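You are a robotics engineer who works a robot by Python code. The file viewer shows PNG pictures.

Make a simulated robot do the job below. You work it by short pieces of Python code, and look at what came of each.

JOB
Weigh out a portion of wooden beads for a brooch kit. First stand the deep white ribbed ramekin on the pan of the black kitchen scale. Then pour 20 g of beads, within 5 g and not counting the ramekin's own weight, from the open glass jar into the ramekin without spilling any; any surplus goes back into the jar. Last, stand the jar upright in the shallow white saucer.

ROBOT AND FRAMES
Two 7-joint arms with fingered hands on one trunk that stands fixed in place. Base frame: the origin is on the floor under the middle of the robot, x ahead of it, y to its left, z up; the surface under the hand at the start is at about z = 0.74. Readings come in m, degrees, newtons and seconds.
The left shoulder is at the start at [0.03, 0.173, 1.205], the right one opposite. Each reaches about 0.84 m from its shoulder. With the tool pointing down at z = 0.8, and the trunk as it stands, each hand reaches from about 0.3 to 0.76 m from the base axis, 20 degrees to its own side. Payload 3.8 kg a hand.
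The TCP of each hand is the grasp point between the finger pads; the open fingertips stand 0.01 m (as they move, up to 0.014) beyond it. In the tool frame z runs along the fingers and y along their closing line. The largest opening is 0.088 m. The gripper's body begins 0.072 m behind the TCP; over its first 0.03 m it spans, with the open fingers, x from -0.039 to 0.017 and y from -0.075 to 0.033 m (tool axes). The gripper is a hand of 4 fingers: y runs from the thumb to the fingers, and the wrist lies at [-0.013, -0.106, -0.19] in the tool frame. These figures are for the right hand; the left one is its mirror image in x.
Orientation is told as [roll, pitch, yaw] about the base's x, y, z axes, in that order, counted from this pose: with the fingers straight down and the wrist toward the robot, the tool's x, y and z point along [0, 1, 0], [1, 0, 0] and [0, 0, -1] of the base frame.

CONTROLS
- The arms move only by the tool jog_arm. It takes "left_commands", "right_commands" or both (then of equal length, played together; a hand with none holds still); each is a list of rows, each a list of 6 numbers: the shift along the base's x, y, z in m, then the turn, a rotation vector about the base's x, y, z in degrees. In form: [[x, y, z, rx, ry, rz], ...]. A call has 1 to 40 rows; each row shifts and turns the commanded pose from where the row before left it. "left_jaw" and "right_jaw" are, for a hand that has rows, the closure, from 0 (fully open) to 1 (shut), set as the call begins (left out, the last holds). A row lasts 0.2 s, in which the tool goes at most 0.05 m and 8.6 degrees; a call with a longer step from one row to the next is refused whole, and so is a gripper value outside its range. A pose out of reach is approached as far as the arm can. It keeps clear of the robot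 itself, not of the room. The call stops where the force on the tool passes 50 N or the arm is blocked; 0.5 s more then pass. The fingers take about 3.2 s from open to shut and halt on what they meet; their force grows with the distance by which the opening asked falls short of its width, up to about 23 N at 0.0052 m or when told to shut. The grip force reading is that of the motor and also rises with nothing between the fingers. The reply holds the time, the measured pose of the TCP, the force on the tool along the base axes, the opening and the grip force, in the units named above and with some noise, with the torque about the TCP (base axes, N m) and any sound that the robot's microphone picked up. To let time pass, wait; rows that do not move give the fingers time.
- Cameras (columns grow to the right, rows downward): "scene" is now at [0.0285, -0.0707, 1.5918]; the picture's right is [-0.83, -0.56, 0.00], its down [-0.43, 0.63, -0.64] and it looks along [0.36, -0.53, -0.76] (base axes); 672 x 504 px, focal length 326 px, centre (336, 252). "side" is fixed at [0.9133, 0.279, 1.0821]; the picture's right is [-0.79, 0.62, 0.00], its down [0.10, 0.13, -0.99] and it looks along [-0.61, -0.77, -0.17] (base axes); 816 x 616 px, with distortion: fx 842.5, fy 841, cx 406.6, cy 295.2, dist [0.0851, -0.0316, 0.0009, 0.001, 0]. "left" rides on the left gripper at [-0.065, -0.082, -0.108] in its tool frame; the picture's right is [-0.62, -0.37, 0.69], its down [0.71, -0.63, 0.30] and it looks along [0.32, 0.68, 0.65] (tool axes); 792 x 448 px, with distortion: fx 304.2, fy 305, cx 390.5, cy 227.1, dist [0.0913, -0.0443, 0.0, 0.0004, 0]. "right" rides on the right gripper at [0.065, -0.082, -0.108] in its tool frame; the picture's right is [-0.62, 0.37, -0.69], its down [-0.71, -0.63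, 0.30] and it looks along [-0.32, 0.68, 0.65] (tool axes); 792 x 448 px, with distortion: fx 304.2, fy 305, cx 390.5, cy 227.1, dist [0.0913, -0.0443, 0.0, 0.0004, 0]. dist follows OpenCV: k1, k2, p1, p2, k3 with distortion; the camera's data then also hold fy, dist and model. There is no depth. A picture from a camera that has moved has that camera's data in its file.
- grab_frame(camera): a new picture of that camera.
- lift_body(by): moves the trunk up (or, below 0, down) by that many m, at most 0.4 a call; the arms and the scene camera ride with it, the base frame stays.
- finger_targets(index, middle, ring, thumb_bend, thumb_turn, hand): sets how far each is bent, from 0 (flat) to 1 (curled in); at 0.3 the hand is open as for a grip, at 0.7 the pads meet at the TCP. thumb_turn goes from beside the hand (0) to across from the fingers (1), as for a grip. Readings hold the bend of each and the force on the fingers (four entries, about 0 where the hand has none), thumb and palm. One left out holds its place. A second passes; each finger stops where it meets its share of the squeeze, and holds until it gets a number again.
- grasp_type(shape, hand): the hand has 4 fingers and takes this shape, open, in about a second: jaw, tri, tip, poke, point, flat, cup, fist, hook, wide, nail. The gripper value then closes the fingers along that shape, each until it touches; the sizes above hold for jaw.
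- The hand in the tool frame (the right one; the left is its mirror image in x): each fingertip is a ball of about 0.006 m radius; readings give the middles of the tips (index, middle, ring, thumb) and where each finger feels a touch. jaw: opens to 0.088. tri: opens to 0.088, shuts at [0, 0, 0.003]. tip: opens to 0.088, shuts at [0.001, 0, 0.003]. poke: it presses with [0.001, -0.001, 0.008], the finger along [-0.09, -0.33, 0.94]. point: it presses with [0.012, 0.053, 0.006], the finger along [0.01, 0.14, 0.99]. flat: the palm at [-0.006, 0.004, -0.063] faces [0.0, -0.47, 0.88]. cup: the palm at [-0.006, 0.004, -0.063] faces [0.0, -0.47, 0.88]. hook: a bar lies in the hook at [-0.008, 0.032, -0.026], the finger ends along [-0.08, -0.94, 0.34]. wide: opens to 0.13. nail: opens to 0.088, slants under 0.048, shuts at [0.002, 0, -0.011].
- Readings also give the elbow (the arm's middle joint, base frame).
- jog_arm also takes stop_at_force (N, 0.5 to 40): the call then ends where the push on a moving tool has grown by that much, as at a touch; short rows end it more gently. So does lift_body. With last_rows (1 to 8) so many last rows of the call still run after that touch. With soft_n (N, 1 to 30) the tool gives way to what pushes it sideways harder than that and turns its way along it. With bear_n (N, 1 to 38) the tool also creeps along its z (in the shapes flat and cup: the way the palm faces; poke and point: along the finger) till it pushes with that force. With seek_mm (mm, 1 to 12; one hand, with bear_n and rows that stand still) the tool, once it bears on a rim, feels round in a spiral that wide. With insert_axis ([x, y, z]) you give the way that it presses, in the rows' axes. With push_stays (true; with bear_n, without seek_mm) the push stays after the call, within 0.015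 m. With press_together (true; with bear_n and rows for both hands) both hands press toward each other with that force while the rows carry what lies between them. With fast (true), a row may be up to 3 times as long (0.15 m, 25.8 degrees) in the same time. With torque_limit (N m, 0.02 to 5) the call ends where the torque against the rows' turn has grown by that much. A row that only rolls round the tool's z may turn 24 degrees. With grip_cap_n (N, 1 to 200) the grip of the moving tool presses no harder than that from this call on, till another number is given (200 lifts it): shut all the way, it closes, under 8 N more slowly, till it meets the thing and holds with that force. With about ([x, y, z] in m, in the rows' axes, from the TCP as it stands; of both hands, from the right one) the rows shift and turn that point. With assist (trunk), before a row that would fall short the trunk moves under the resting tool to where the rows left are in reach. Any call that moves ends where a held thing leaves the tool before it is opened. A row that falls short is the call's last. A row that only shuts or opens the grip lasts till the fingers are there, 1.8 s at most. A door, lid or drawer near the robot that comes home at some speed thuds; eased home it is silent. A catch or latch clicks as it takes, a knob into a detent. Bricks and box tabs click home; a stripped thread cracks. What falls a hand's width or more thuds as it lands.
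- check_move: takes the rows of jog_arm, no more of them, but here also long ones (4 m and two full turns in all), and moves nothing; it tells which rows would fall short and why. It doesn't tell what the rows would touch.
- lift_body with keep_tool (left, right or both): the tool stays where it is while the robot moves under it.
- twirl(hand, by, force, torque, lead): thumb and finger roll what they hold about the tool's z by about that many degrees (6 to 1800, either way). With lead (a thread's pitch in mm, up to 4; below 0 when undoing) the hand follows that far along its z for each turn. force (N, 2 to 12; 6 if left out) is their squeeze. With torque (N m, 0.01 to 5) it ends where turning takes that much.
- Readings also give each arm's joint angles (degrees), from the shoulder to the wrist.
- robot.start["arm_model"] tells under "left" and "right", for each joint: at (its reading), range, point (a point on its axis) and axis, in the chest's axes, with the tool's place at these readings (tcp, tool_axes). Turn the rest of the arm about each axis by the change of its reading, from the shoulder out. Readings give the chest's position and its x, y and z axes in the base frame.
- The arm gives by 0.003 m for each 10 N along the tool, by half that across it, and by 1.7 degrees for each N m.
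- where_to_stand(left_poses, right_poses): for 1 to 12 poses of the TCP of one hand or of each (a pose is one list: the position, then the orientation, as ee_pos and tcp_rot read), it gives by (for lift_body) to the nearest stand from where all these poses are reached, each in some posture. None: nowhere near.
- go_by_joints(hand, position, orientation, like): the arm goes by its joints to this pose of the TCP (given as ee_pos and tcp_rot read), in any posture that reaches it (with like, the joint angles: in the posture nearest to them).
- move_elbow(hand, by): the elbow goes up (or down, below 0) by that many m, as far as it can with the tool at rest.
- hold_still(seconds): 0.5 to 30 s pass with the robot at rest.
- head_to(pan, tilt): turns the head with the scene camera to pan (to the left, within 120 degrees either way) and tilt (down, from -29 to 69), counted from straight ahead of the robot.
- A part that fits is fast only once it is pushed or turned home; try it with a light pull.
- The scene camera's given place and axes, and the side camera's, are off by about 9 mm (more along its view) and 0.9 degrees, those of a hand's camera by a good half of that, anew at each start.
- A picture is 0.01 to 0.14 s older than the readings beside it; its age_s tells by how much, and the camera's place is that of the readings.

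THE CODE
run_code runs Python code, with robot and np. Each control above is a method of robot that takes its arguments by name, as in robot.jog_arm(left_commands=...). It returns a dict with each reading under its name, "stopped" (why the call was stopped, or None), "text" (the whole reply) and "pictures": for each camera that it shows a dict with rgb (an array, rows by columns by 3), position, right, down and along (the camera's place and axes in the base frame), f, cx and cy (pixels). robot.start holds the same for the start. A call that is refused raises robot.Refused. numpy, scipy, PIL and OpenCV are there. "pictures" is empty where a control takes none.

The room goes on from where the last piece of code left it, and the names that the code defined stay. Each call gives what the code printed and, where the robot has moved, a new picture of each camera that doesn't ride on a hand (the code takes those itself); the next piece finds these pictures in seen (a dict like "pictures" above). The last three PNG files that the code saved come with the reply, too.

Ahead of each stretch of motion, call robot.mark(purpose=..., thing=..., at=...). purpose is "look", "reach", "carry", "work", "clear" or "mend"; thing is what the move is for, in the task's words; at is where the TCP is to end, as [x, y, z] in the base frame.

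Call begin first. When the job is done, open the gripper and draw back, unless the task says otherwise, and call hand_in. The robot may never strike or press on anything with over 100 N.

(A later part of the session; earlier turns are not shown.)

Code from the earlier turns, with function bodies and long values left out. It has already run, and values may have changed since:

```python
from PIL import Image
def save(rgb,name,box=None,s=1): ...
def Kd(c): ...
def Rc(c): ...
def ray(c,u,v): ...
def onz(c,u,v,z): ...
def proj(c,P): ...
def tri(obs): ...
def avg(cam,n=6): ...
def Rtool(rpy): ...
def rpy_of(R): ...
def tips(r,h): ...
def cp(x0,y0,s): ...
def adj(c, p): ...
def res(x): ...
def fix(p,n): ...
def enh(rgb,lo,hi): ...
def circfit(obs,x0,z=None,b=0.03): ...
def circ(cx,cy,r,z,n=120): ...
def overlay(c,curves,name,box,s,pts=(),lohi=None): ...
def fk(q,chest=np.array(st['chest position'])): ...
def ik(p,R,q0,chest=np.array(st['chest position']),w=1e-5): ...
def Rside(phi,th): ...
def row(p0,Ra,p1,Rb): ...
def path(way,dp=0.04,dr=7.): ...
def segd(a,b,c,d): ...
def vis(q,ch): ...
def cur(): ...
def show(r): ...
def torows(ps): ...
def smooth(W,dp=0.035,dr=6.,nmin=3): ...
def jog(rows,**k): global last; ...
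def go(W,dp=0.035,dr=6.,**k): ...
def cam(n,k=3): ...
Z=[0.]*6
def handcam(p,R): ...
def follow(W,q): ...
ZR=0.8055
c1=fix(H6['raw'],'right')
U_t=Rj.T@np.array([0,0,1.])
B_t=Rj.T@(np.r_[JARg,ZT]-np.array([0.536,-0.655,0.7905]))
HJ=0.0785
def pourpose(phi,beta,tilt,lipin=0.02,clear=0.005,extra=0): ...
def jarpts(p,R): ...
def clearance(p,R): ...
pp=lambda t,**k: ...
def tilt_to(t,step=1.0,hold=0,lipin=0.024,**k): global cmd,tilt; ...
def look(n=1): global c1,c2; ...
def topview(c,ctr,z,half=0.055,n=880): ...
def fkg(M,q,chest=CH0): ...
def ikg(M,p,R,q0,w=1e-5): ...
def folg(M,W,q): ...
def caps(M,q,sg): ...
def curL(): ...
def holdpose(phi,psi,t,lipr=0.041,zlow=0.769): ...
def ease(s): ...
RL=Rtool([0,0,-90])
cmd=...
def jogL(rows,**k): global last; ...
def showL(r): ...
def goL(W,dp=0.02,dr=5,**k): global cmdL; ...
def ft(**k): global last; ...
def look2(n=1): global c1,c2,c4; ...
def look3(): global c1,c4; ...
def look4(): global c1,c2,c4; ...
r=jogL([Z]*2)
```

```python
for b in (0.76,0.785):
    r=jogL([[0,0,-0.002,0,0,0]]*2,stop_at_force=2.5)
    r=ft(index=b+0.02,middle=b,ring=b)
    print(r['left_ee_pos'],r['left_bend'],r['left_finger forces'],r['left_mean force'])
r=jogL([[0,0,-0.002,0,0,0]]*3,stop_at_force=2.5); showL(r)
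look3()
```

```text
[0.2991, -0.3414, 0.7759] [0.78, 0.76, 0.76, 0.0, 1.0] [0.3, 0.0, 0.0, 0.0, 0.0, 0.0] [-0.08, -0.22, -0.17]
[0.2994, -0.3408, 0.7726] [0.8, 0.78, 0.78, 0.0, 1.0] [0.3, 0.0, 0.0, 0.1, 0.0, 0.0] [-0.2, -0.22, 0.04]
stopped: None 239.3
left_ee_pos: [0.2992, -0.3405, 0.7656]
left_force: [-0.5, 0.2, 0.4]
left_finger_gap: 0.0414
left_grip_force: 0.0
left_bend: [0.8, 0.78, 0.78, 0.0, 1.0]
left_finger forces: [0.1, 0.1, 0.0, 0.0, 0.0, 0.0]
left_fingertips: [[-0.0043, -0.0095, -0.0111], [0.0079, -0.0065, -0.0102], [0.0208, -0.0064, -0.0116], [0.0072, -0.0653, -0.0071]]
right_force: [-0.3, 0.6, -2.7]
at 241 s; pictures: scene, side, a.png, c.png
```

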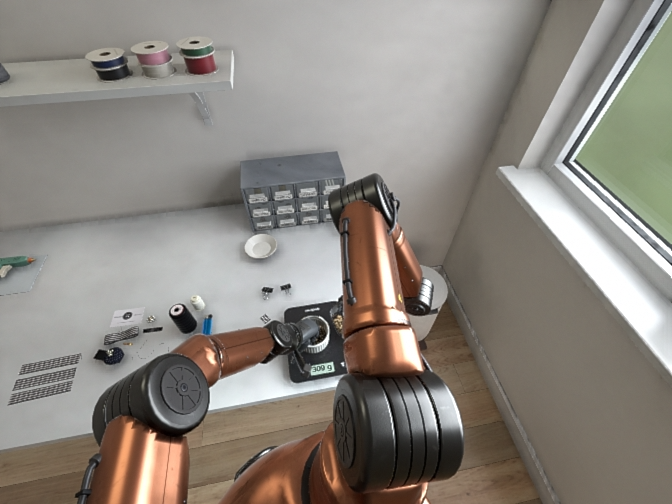

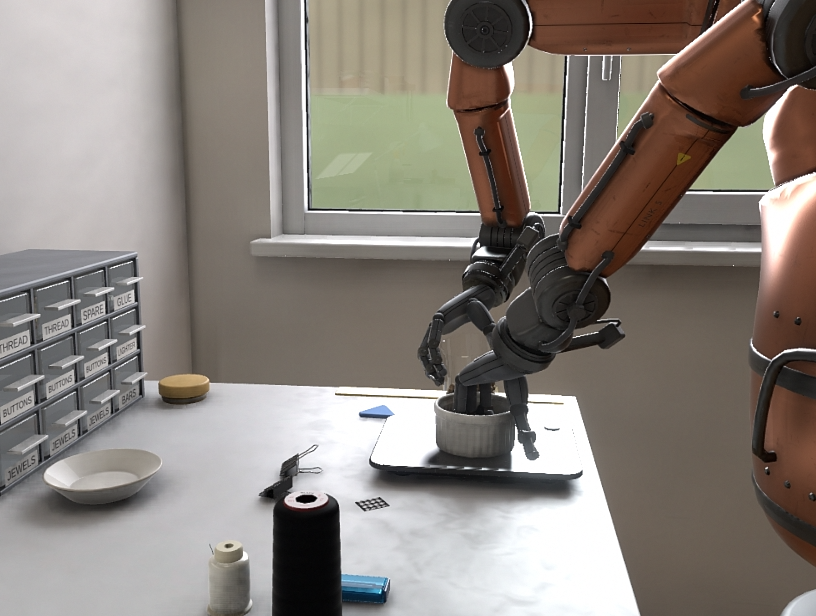

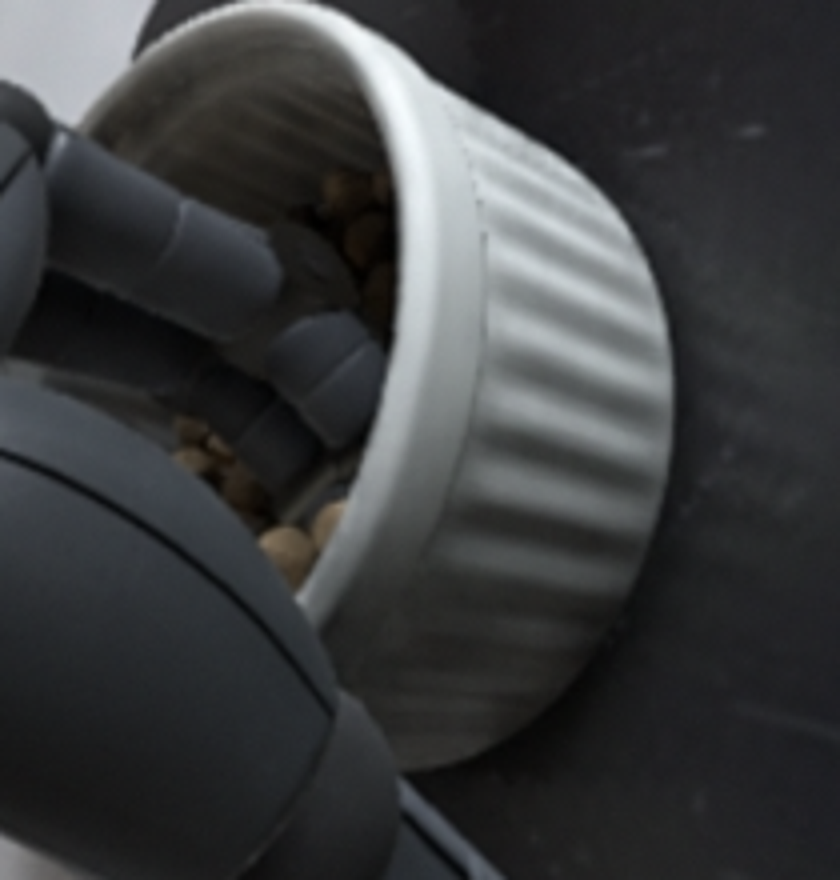

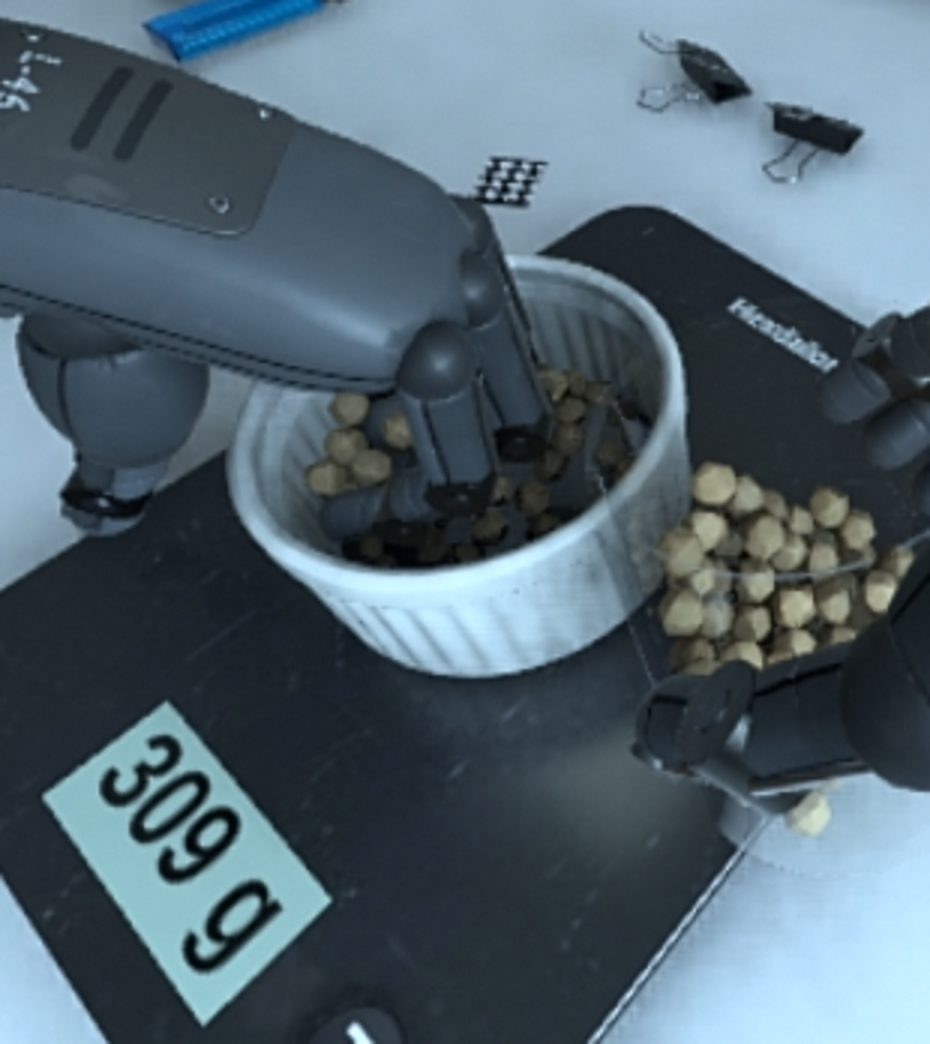

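```python
r=ft(index=0.82,middle=0.81,ring=0.805)
r=jogL([[0,0,-0.002,0,0,0]]*2,stop_at_force=2.5)
r=ft(index=0.85,middle=0.835,ring=0.835); showL(r)
look3()
```

```text
stopped: None 248.4
left_ee_pos: [0.3006, -0.3397, 0.7604]
left_force: [-0.4, 0.2, 0.3]
left_mean force: [-0.09, -0.35, 0.99]
left_finger_gap: 0.0398
left_grip_force: 0.3
left_bend: [0.85, 0.83, 0.83, 0.0, 1.0]
left_finger forces: [0.1, 0.0, 0.0, 0.0, 0.4, 0.1]
left_fingertips: [[-0.0043, -0.0127, -0.0219], [0.008, -0.0098, -0.0199], [0.0208, -0.0107, -0.0222], [0.0073, -0.0652, -0.006]]
right_force: [0.3, 0.5, -2.4]
at 250 s; pictures: scene, side, a.png, c.png
```

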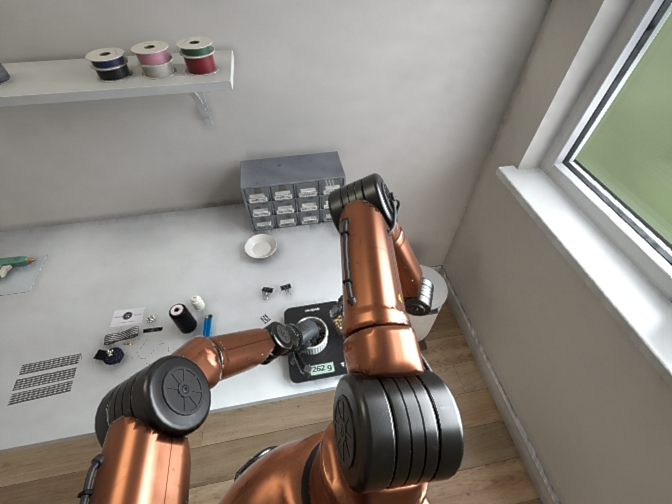

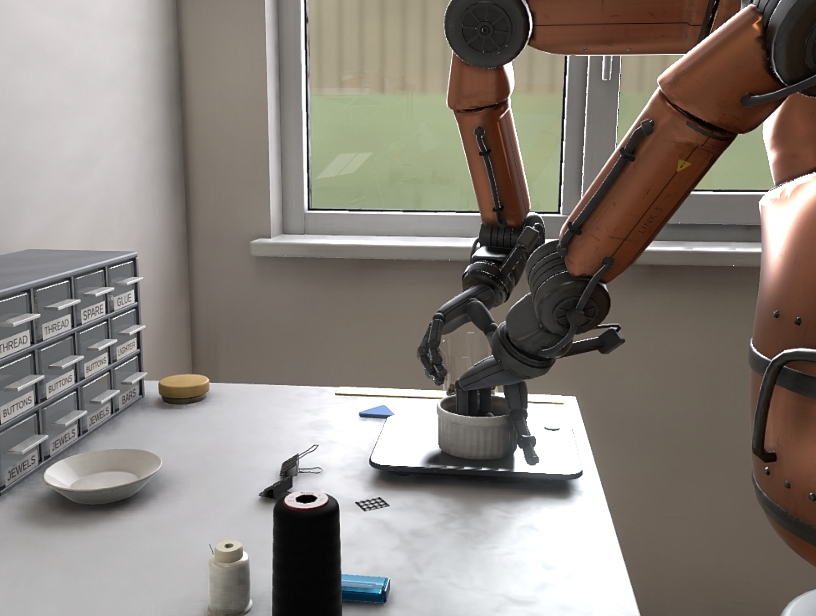

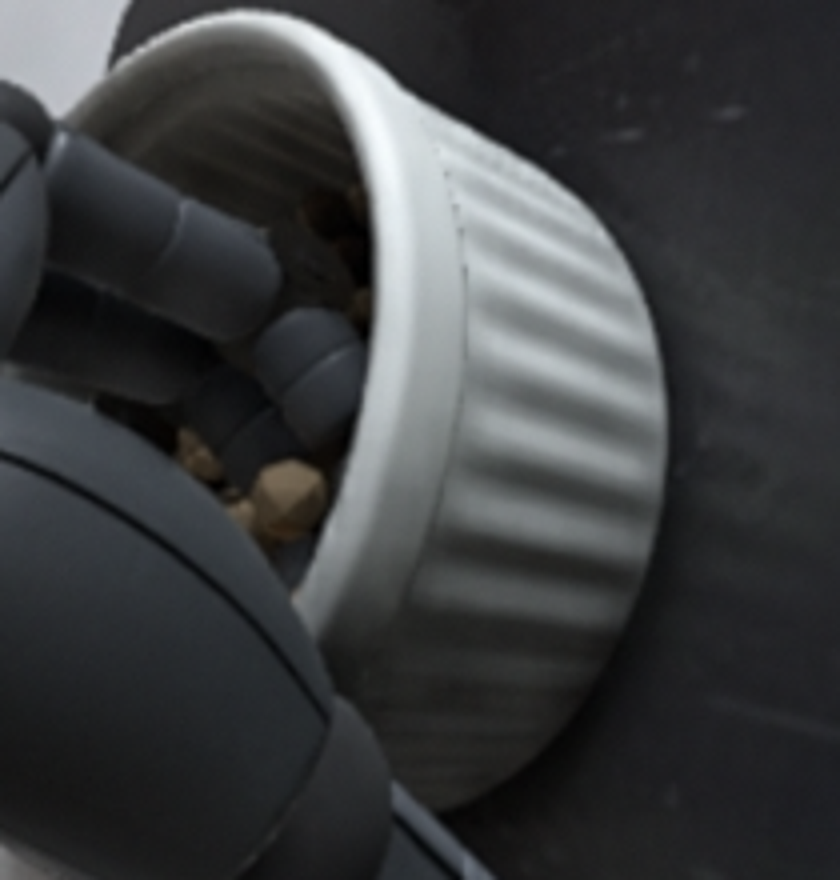

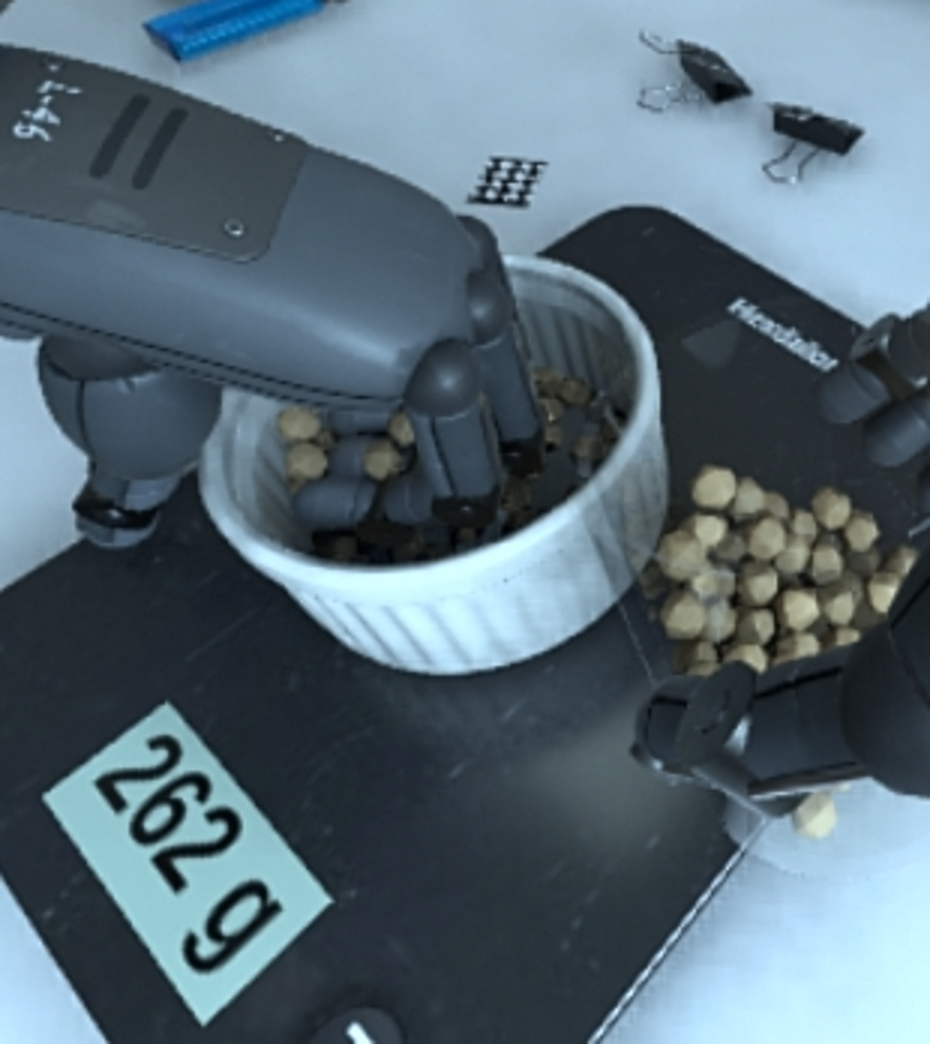

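```python
cmdL=(np.array([0.300,-0.340,0.7606]),RL)
r=goL([(np.array([0.2995,-0.343,0.767]),RL),(np.array([0.297,-0.351,0.79]),RL),(np.array([0.296,-0.353,0.812]),RL)],0.007); showL(r)
look3(); c2=cam('side',1)
overlay(c2,[circ(0.303,-0.350,.044,ZR)],'b.png',(410,330,550,470),6)
```

```text
stopped: None 256.0
left_ee_pos: [0.2954, -0.3523, 0.8134]
left_force: [0.2, -0.4, -0.1]
left_finger_gap: 0.0398
left_grip_force: 0.0
left_bend: [0.85, 0.83, 0.83, 0.0, 1.0]
left_finger forces: [0.1, 0.0, 0.0, 0.1, 0.1, 0.0]
left_fingertips: [[-0.0043, -0.0127, -0.0219], [0.008, -0.0098, -0.0199], [0.02, -0.0117, -0.0219], [0.0068, -0.0639, -0.0067]]
right_force: [-0.3, -0.9, -2.5]
at 256 s; pictures: scene, side, a.png, c.png, b.png
```

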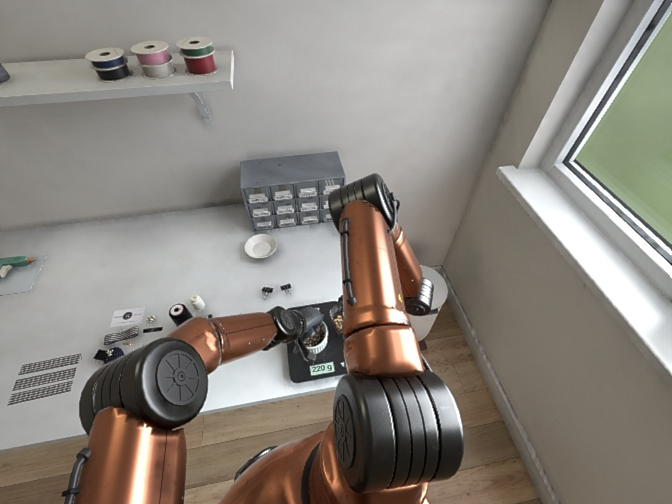

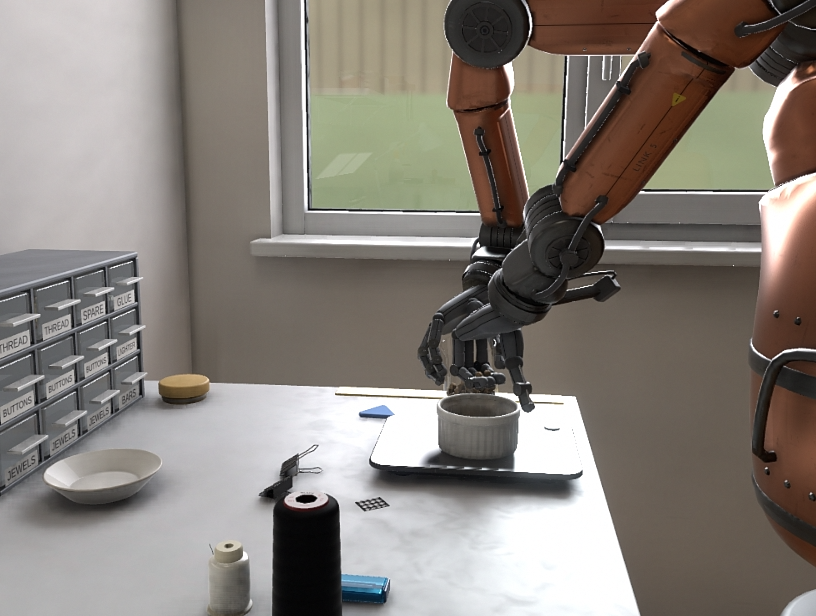

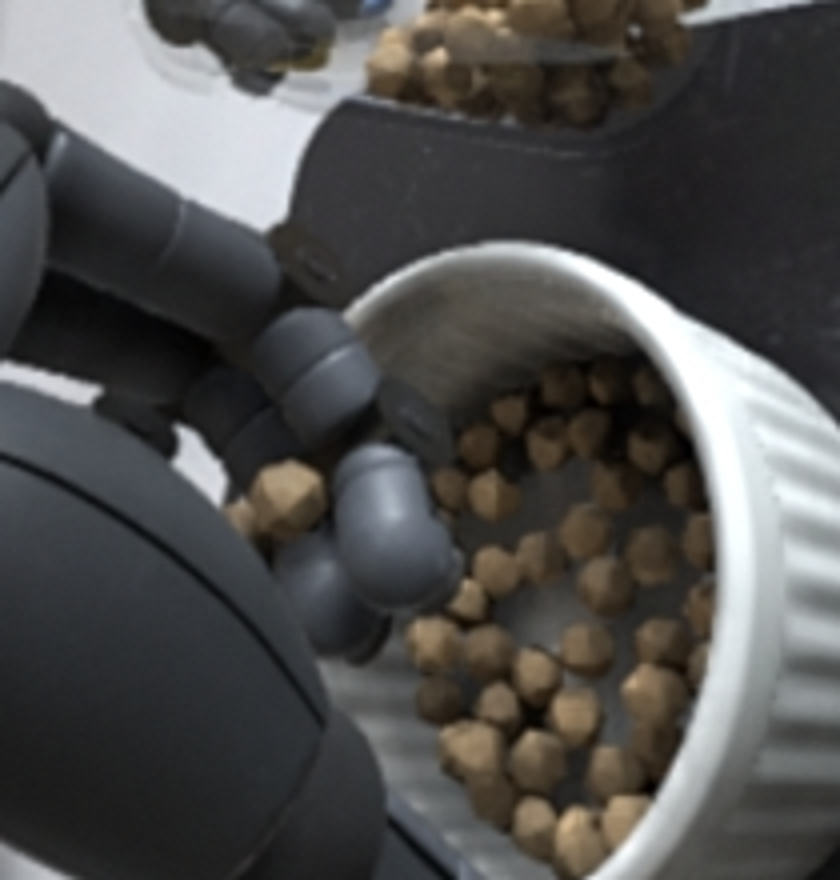

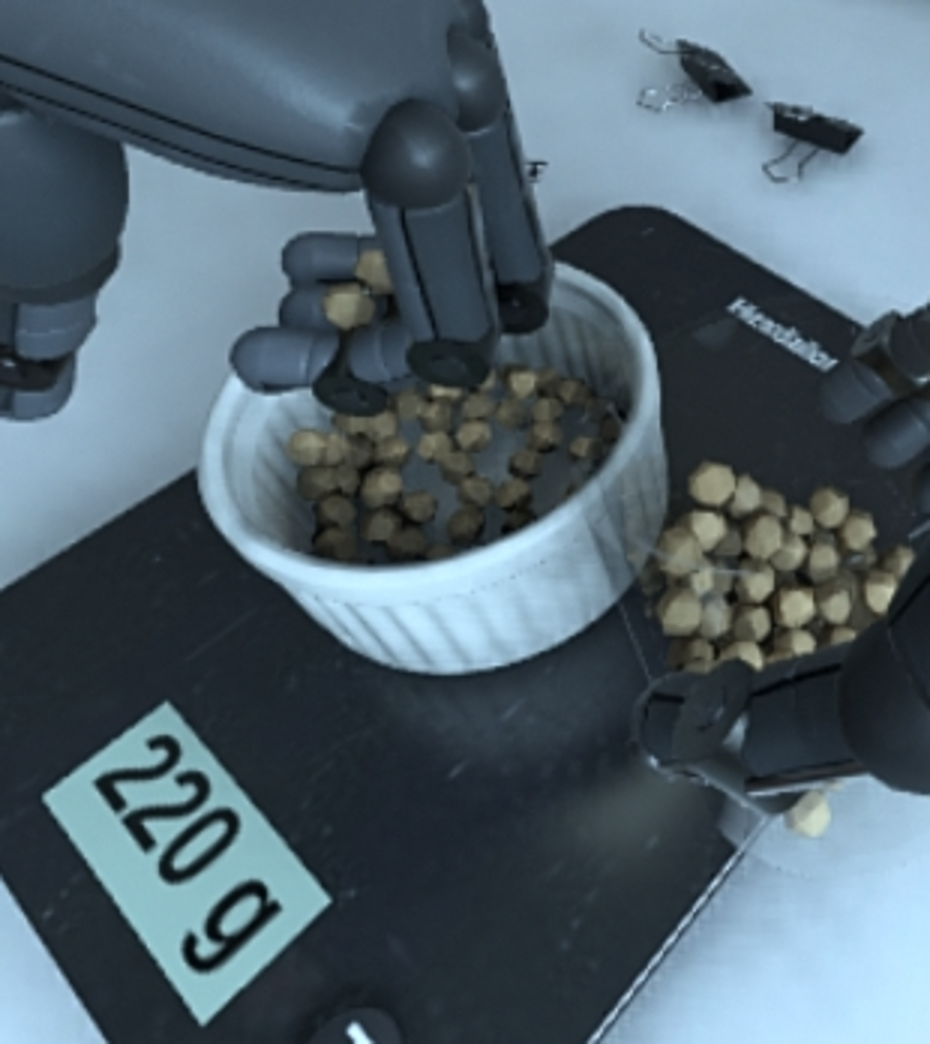

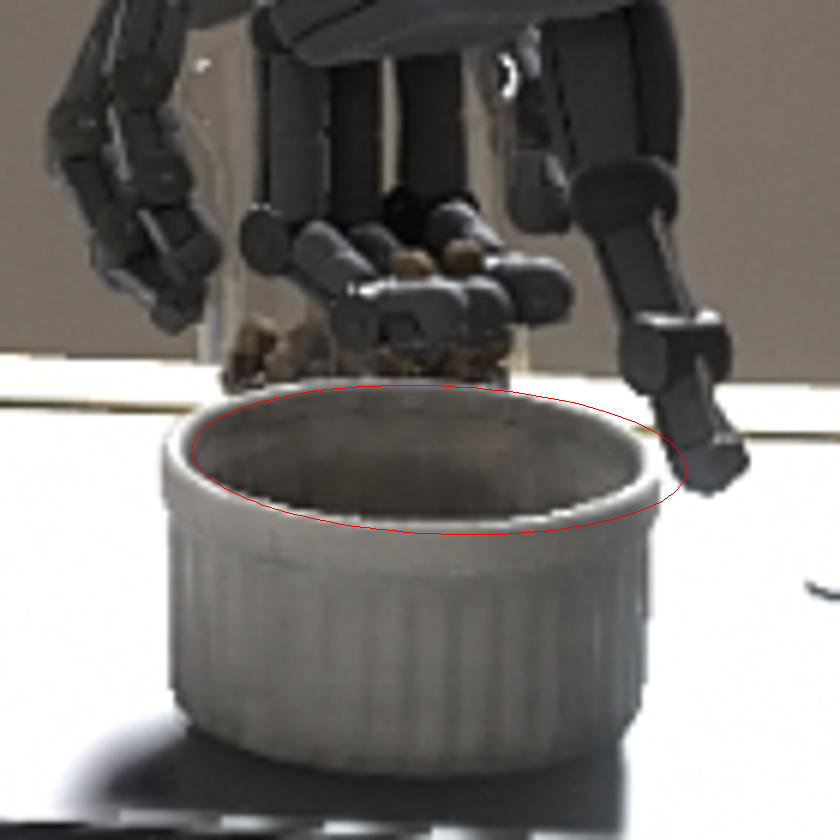

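```python
C=np.array([0.3068,-0.353])
dR=np.array([0,0.02,0]); M=cmd[0]+cmd[1]@(B_t+U_t*HJ)+dR+[0.001,0.001,0]; print(M)
pD=np.array([M[0]-0.009,M[1]-0.006,0.875])
psL=smooth([cmdL,(np.array([0.294,-0.355,0.858]),RL),(np.array([0.275,-0.378,0.875]),RL),(pD,RL)],0.012,5)
n=len(psL)-1; k=next(i for i,x in enumerate(psL) if x[0][2]>0.852)
psR=[(cmd[0]+dR*ease((i-k)/4),cmd[1]) for i in range(n+1)]
robot.mark(purpose='mend',thing='surplus wooden beads back into the jar',at=[float(v) for v in pD])
last=robot.jog_arm(left_commands=torows(psL),right_commands=torows(psR)); showL(last); cmd=psR[-1];cmdL=psL[-1]
p,R=cur(); print(p+R@(B_t+U_t*HJ),last['right_finger forces'])
look4()
```

```text
[ 0.2568 -0.4059  0.8532]
stopped: None 258.9
left_ee_pos: [0.2465, -0.4111, 0.876]
left_force: [-1.0, -1.0, -0.3]
left_finger_gap: 0.0398
left_grip_force: 0.0
left_bend: [0.85, 0.83, 0.83, 0.0, 1.0]
left_finger forces: [0.0, 0.0, 0.0, 0.0, 0.0, 0.0]
left_fingertips: [[-0.0043, -0.0127, -0.0219], [0.008, -0.0098, -0.0199], [0.02, -0.0117, -0.0219], [0.0068, -0.0639, -0.0067]]
right_force: [-0.1, 0.6, -2.2]
[ 0.2581 -0.4047  0.8514] [8.5, 4.9, 2.3, 0.1, 15.2, 0.1]
at 259 s; pictures: scene, side, a.png, c.png, b.png
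```

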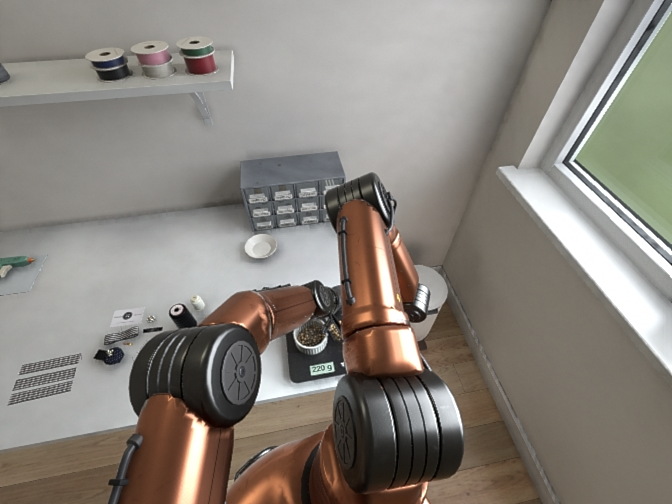

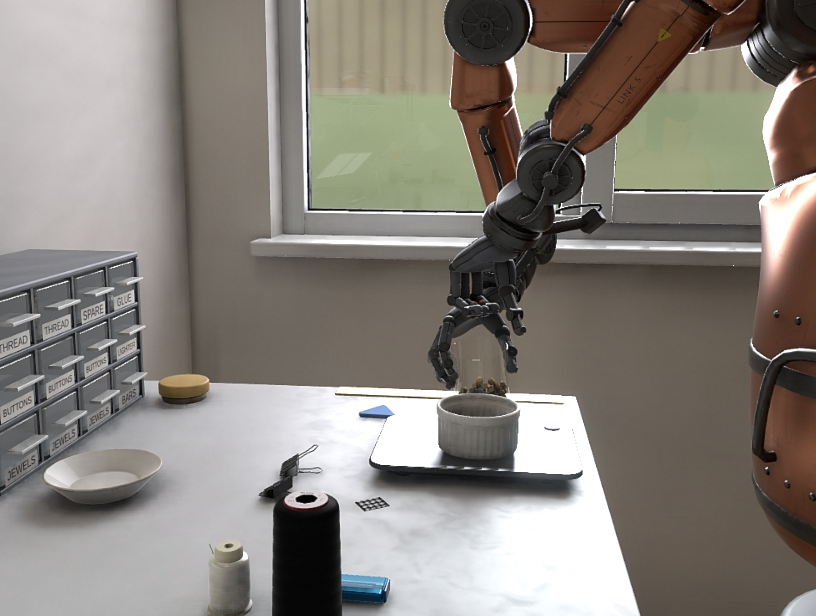

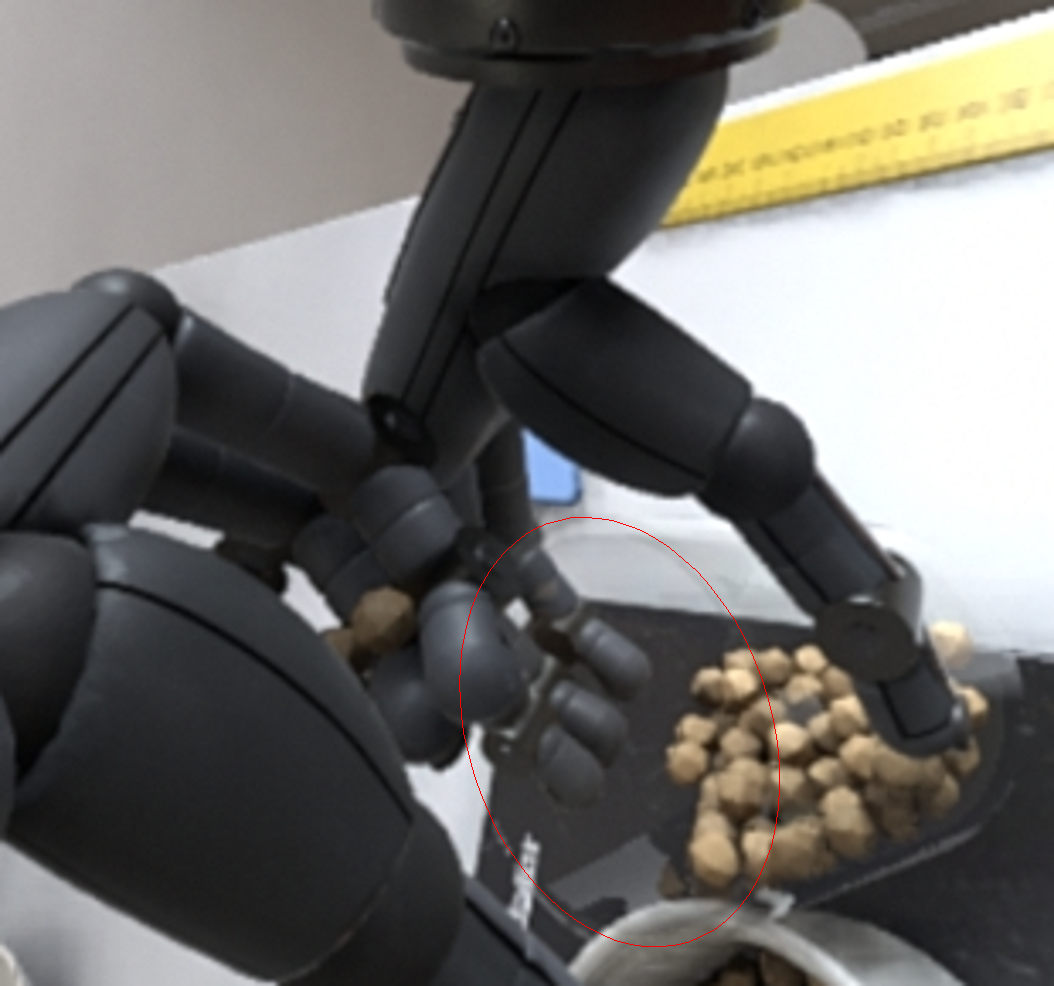

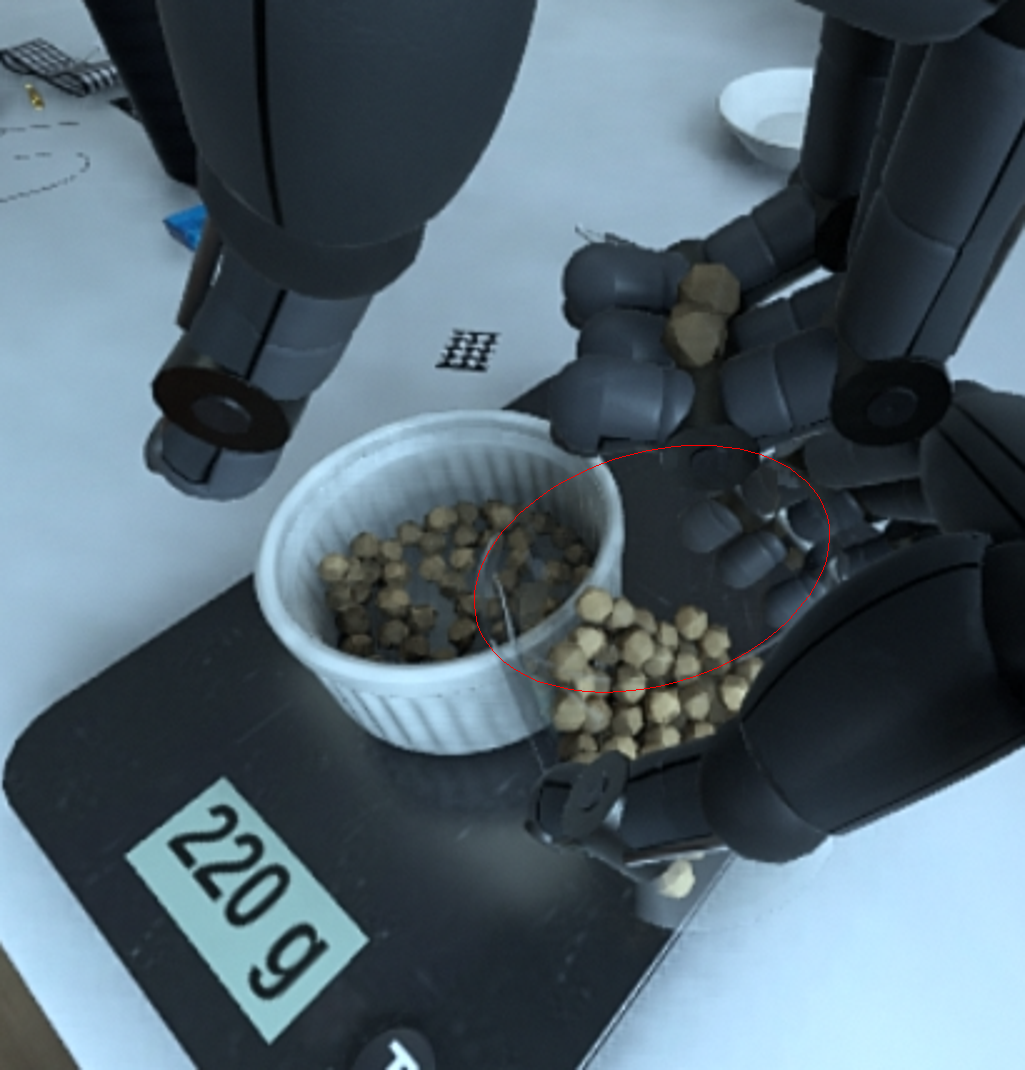

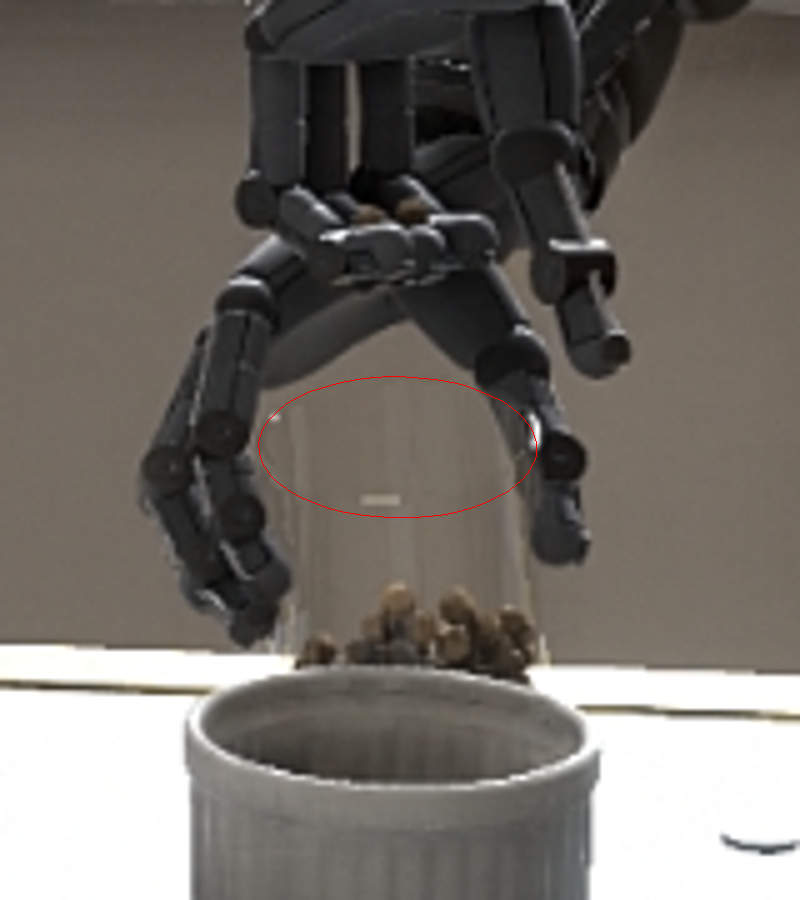

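```python
r=ft(index=0.70,middle=0.69,ring=0.70)
r=last=robot.hold_still(seconds=1.2); showL(r)
look4()
Image.fromarray(topview(c1,C,0.773)).save('b.png')
```

```text
stopped: None 261.8
left_ee_pos: [0.2466, -0.411, 0.8761]
left_force: [0.0, -0.2, 0.0]
left_mean force: [-0.06, -0.13, -0.34]
left_finger_gap: 0.0466
left_grip_force: 0.1
left_bend: [0.76, 0.7, 0.71, 0.0, 1.0]
left_finger forces: [0.0, 0.1, 0.0, 0.0, 0.0, 0.1]
left_fingertips: [[-0.0047, -0.0047, -0.0044], [0.0092, 0.0061, 0.0032], [0.0233, 0.0048, -0.0007], [0.0081, -0.0653, -0.0075]]
right_force: [-0.5, -0.1, -1.8]
at 262 s; pictures: scene, side, a.png, c.png, b.png
```

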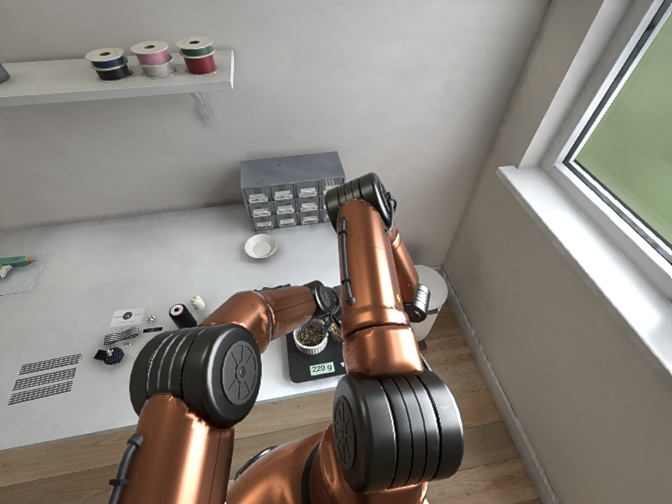

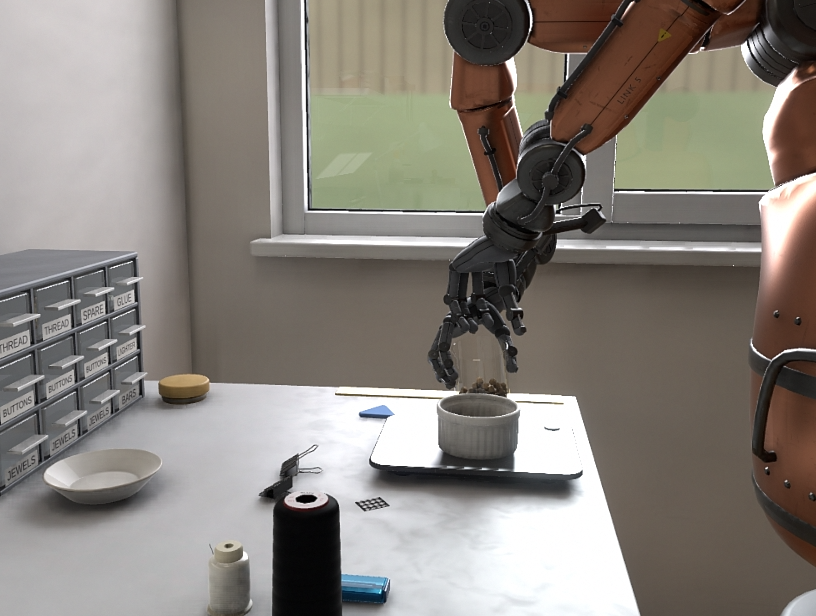

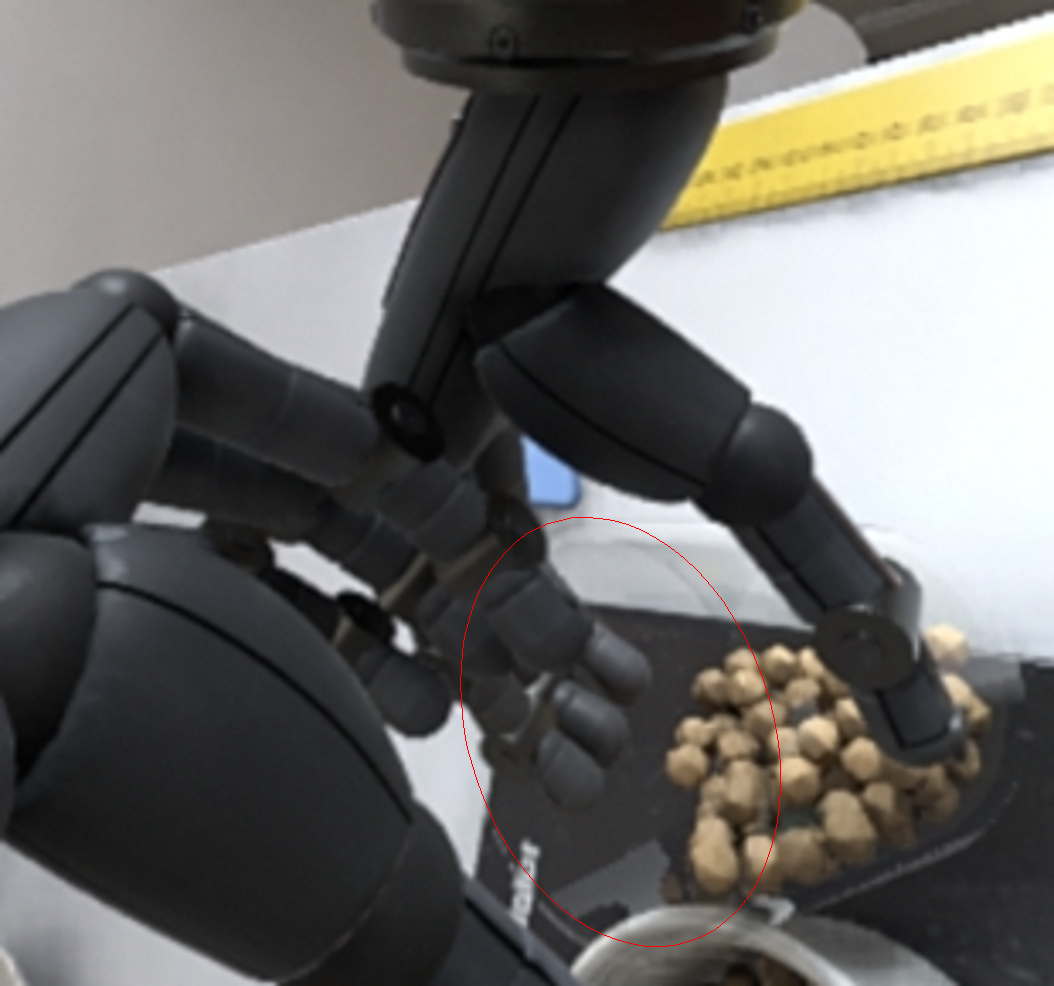

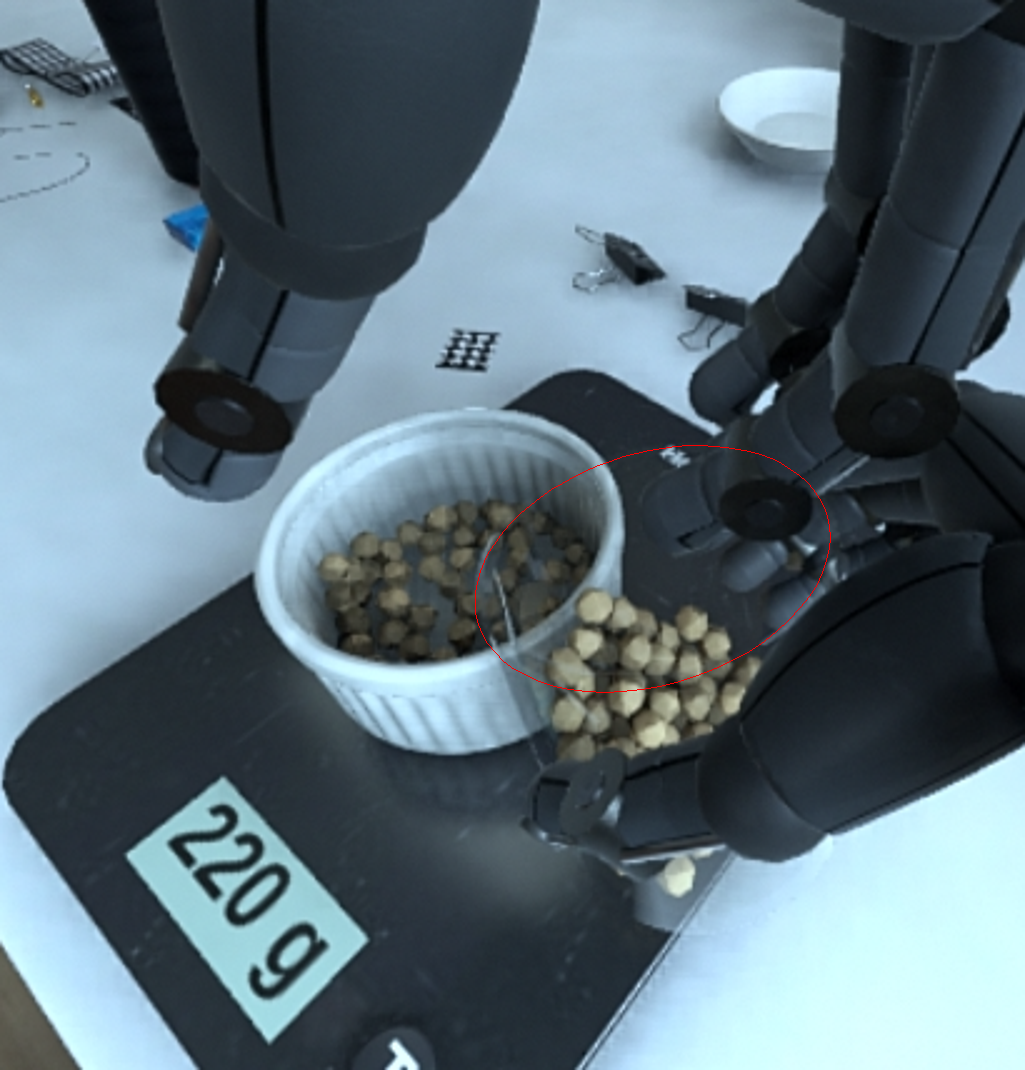

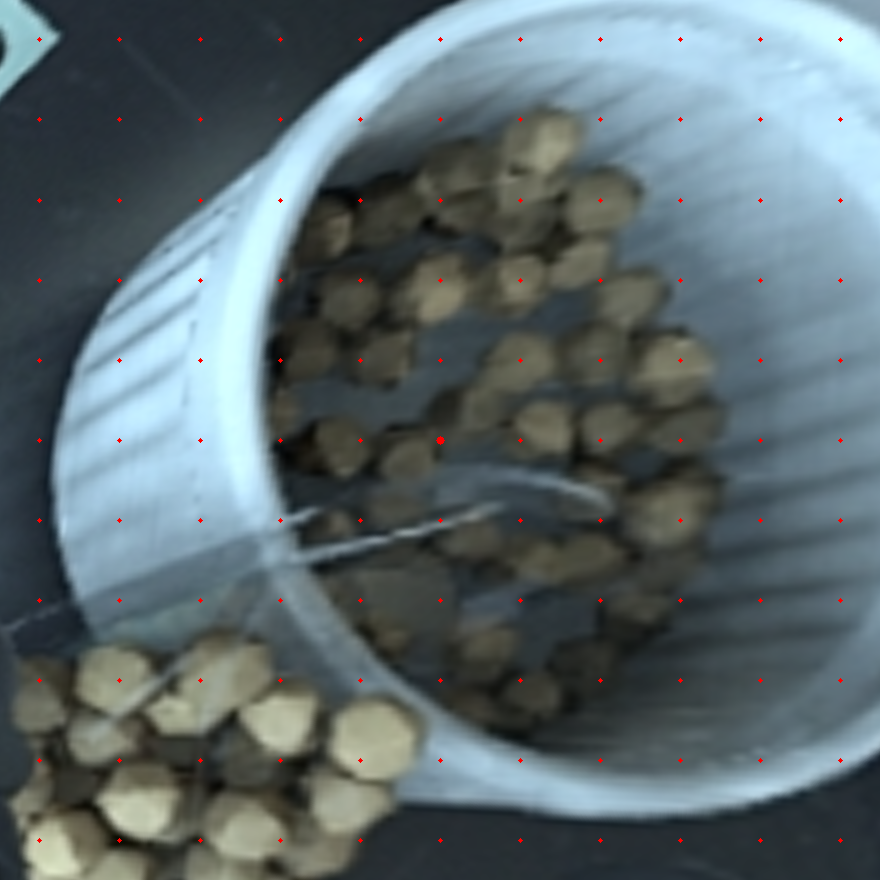

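```python
C=np.array([0.3065,-0.3532])
pP=np.r_[C+[-0.0045,0.004],0.80]
robot.mark(purpose='mend',thing='surplus wooden beads back into the jar',at=[float(pP[0]),float(pP[1]),0.778])
r=goL([(np.array([0.28,-0.372,0.872]),RL),(pP+[-0.002,-0.001,0.045],RL),(pP,RL)],0.016,left_jaw=0.73); showL(r)
if abs(r['left_finger_gap']-0.023)<0.004:
    r=jogL([[0,0,-0.003,0,0,0]]*5+[[0,0,-0.002,0,0,0]],stop_at_force=3); showL(r)
    z=curL()[0][2] if r['stopped'] else 0.783
    r=jogL([[0,0,(0.779-z)/2,0,0,0]]*2,left_jaw=0.775)
    r=jogL([[0,0,-0.0015,0,0,0],Z],left_jaw=0.855); showL(r)
    cmdL=(np.r_[pP[:2],0.7775],RL)
look3()
```

```text
stopped: None 264.7
left_ee_pos: [0.301, -0.3485, 0.8003]
left_force: [-0.4, -0.2, -0.5]
left_finger_gap: 0.0227
left_grip_force: 0.0
left_bend: [0.6, 0.59, 0.59, 0.6, 1.0]
left_finger forces: [0.0, 0.0, 0.0, 0.0, 0.1, 0.1]
left_fingertips: [[-0.0048, 0.0175, 0.0023], [0.0096, 0.0184, 0.0032], [0.0229, 0.0187, 0.0], [0.0, -0.0177, 0.0032]]
right_force: [0.0, 0.1, -2.2]
stopped: None 266.2
left_ee_pos: [0.302, -0.3496, 0.7846]
left_force: [0.0, -0.6, 0.8]
left_finger_gap: 0.0226
left_grip_force: 0.0
left_bend: [0.6, 0.59, 0.59, 0.6, 1.0]
left_finger forces: [0.0, 0.2, 0.8, 0.1, 1.1, 0.1]
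left_fingertips: [[-0.0048, 0.0175, 0.0023], [0.0096, 0.0184, 0.0032], [0.0229, 0.0187, 0.0], [0.0, -0.0177, 0.0032]]
left_touch: [-, -, [0.0283, 0.0379, -0.0206], [-0.0012, -0.0347, -0.0193]]
right_force: [-0.1, 0.1, -3.2]
stopped: None 268.7
left_ee_pos: [0.3008, -0.3506, 0.7803]
left_force: [0.2, -0.2, 0.8]
left_finger_gap: 0.0135
left_grip_force: 0.0
left_bend: [0.67, 0.66, 0.67, 0.65, 1.0]
left_finger forces: [0.0, 0.0, 0.0, 0.0, 0.1, 0.1]
left_fingertips: [[-0.005, 0.0099, 0.003], [0.0087, 0.0115, 0.002], [0.024, 0.0103, -0.0003], [-0.0008, -0.0073, 0.0009]]
right_force: [0.0, -0.1, -1.8]
at 270 s; pictures: scene, side, a.png, c.png
```

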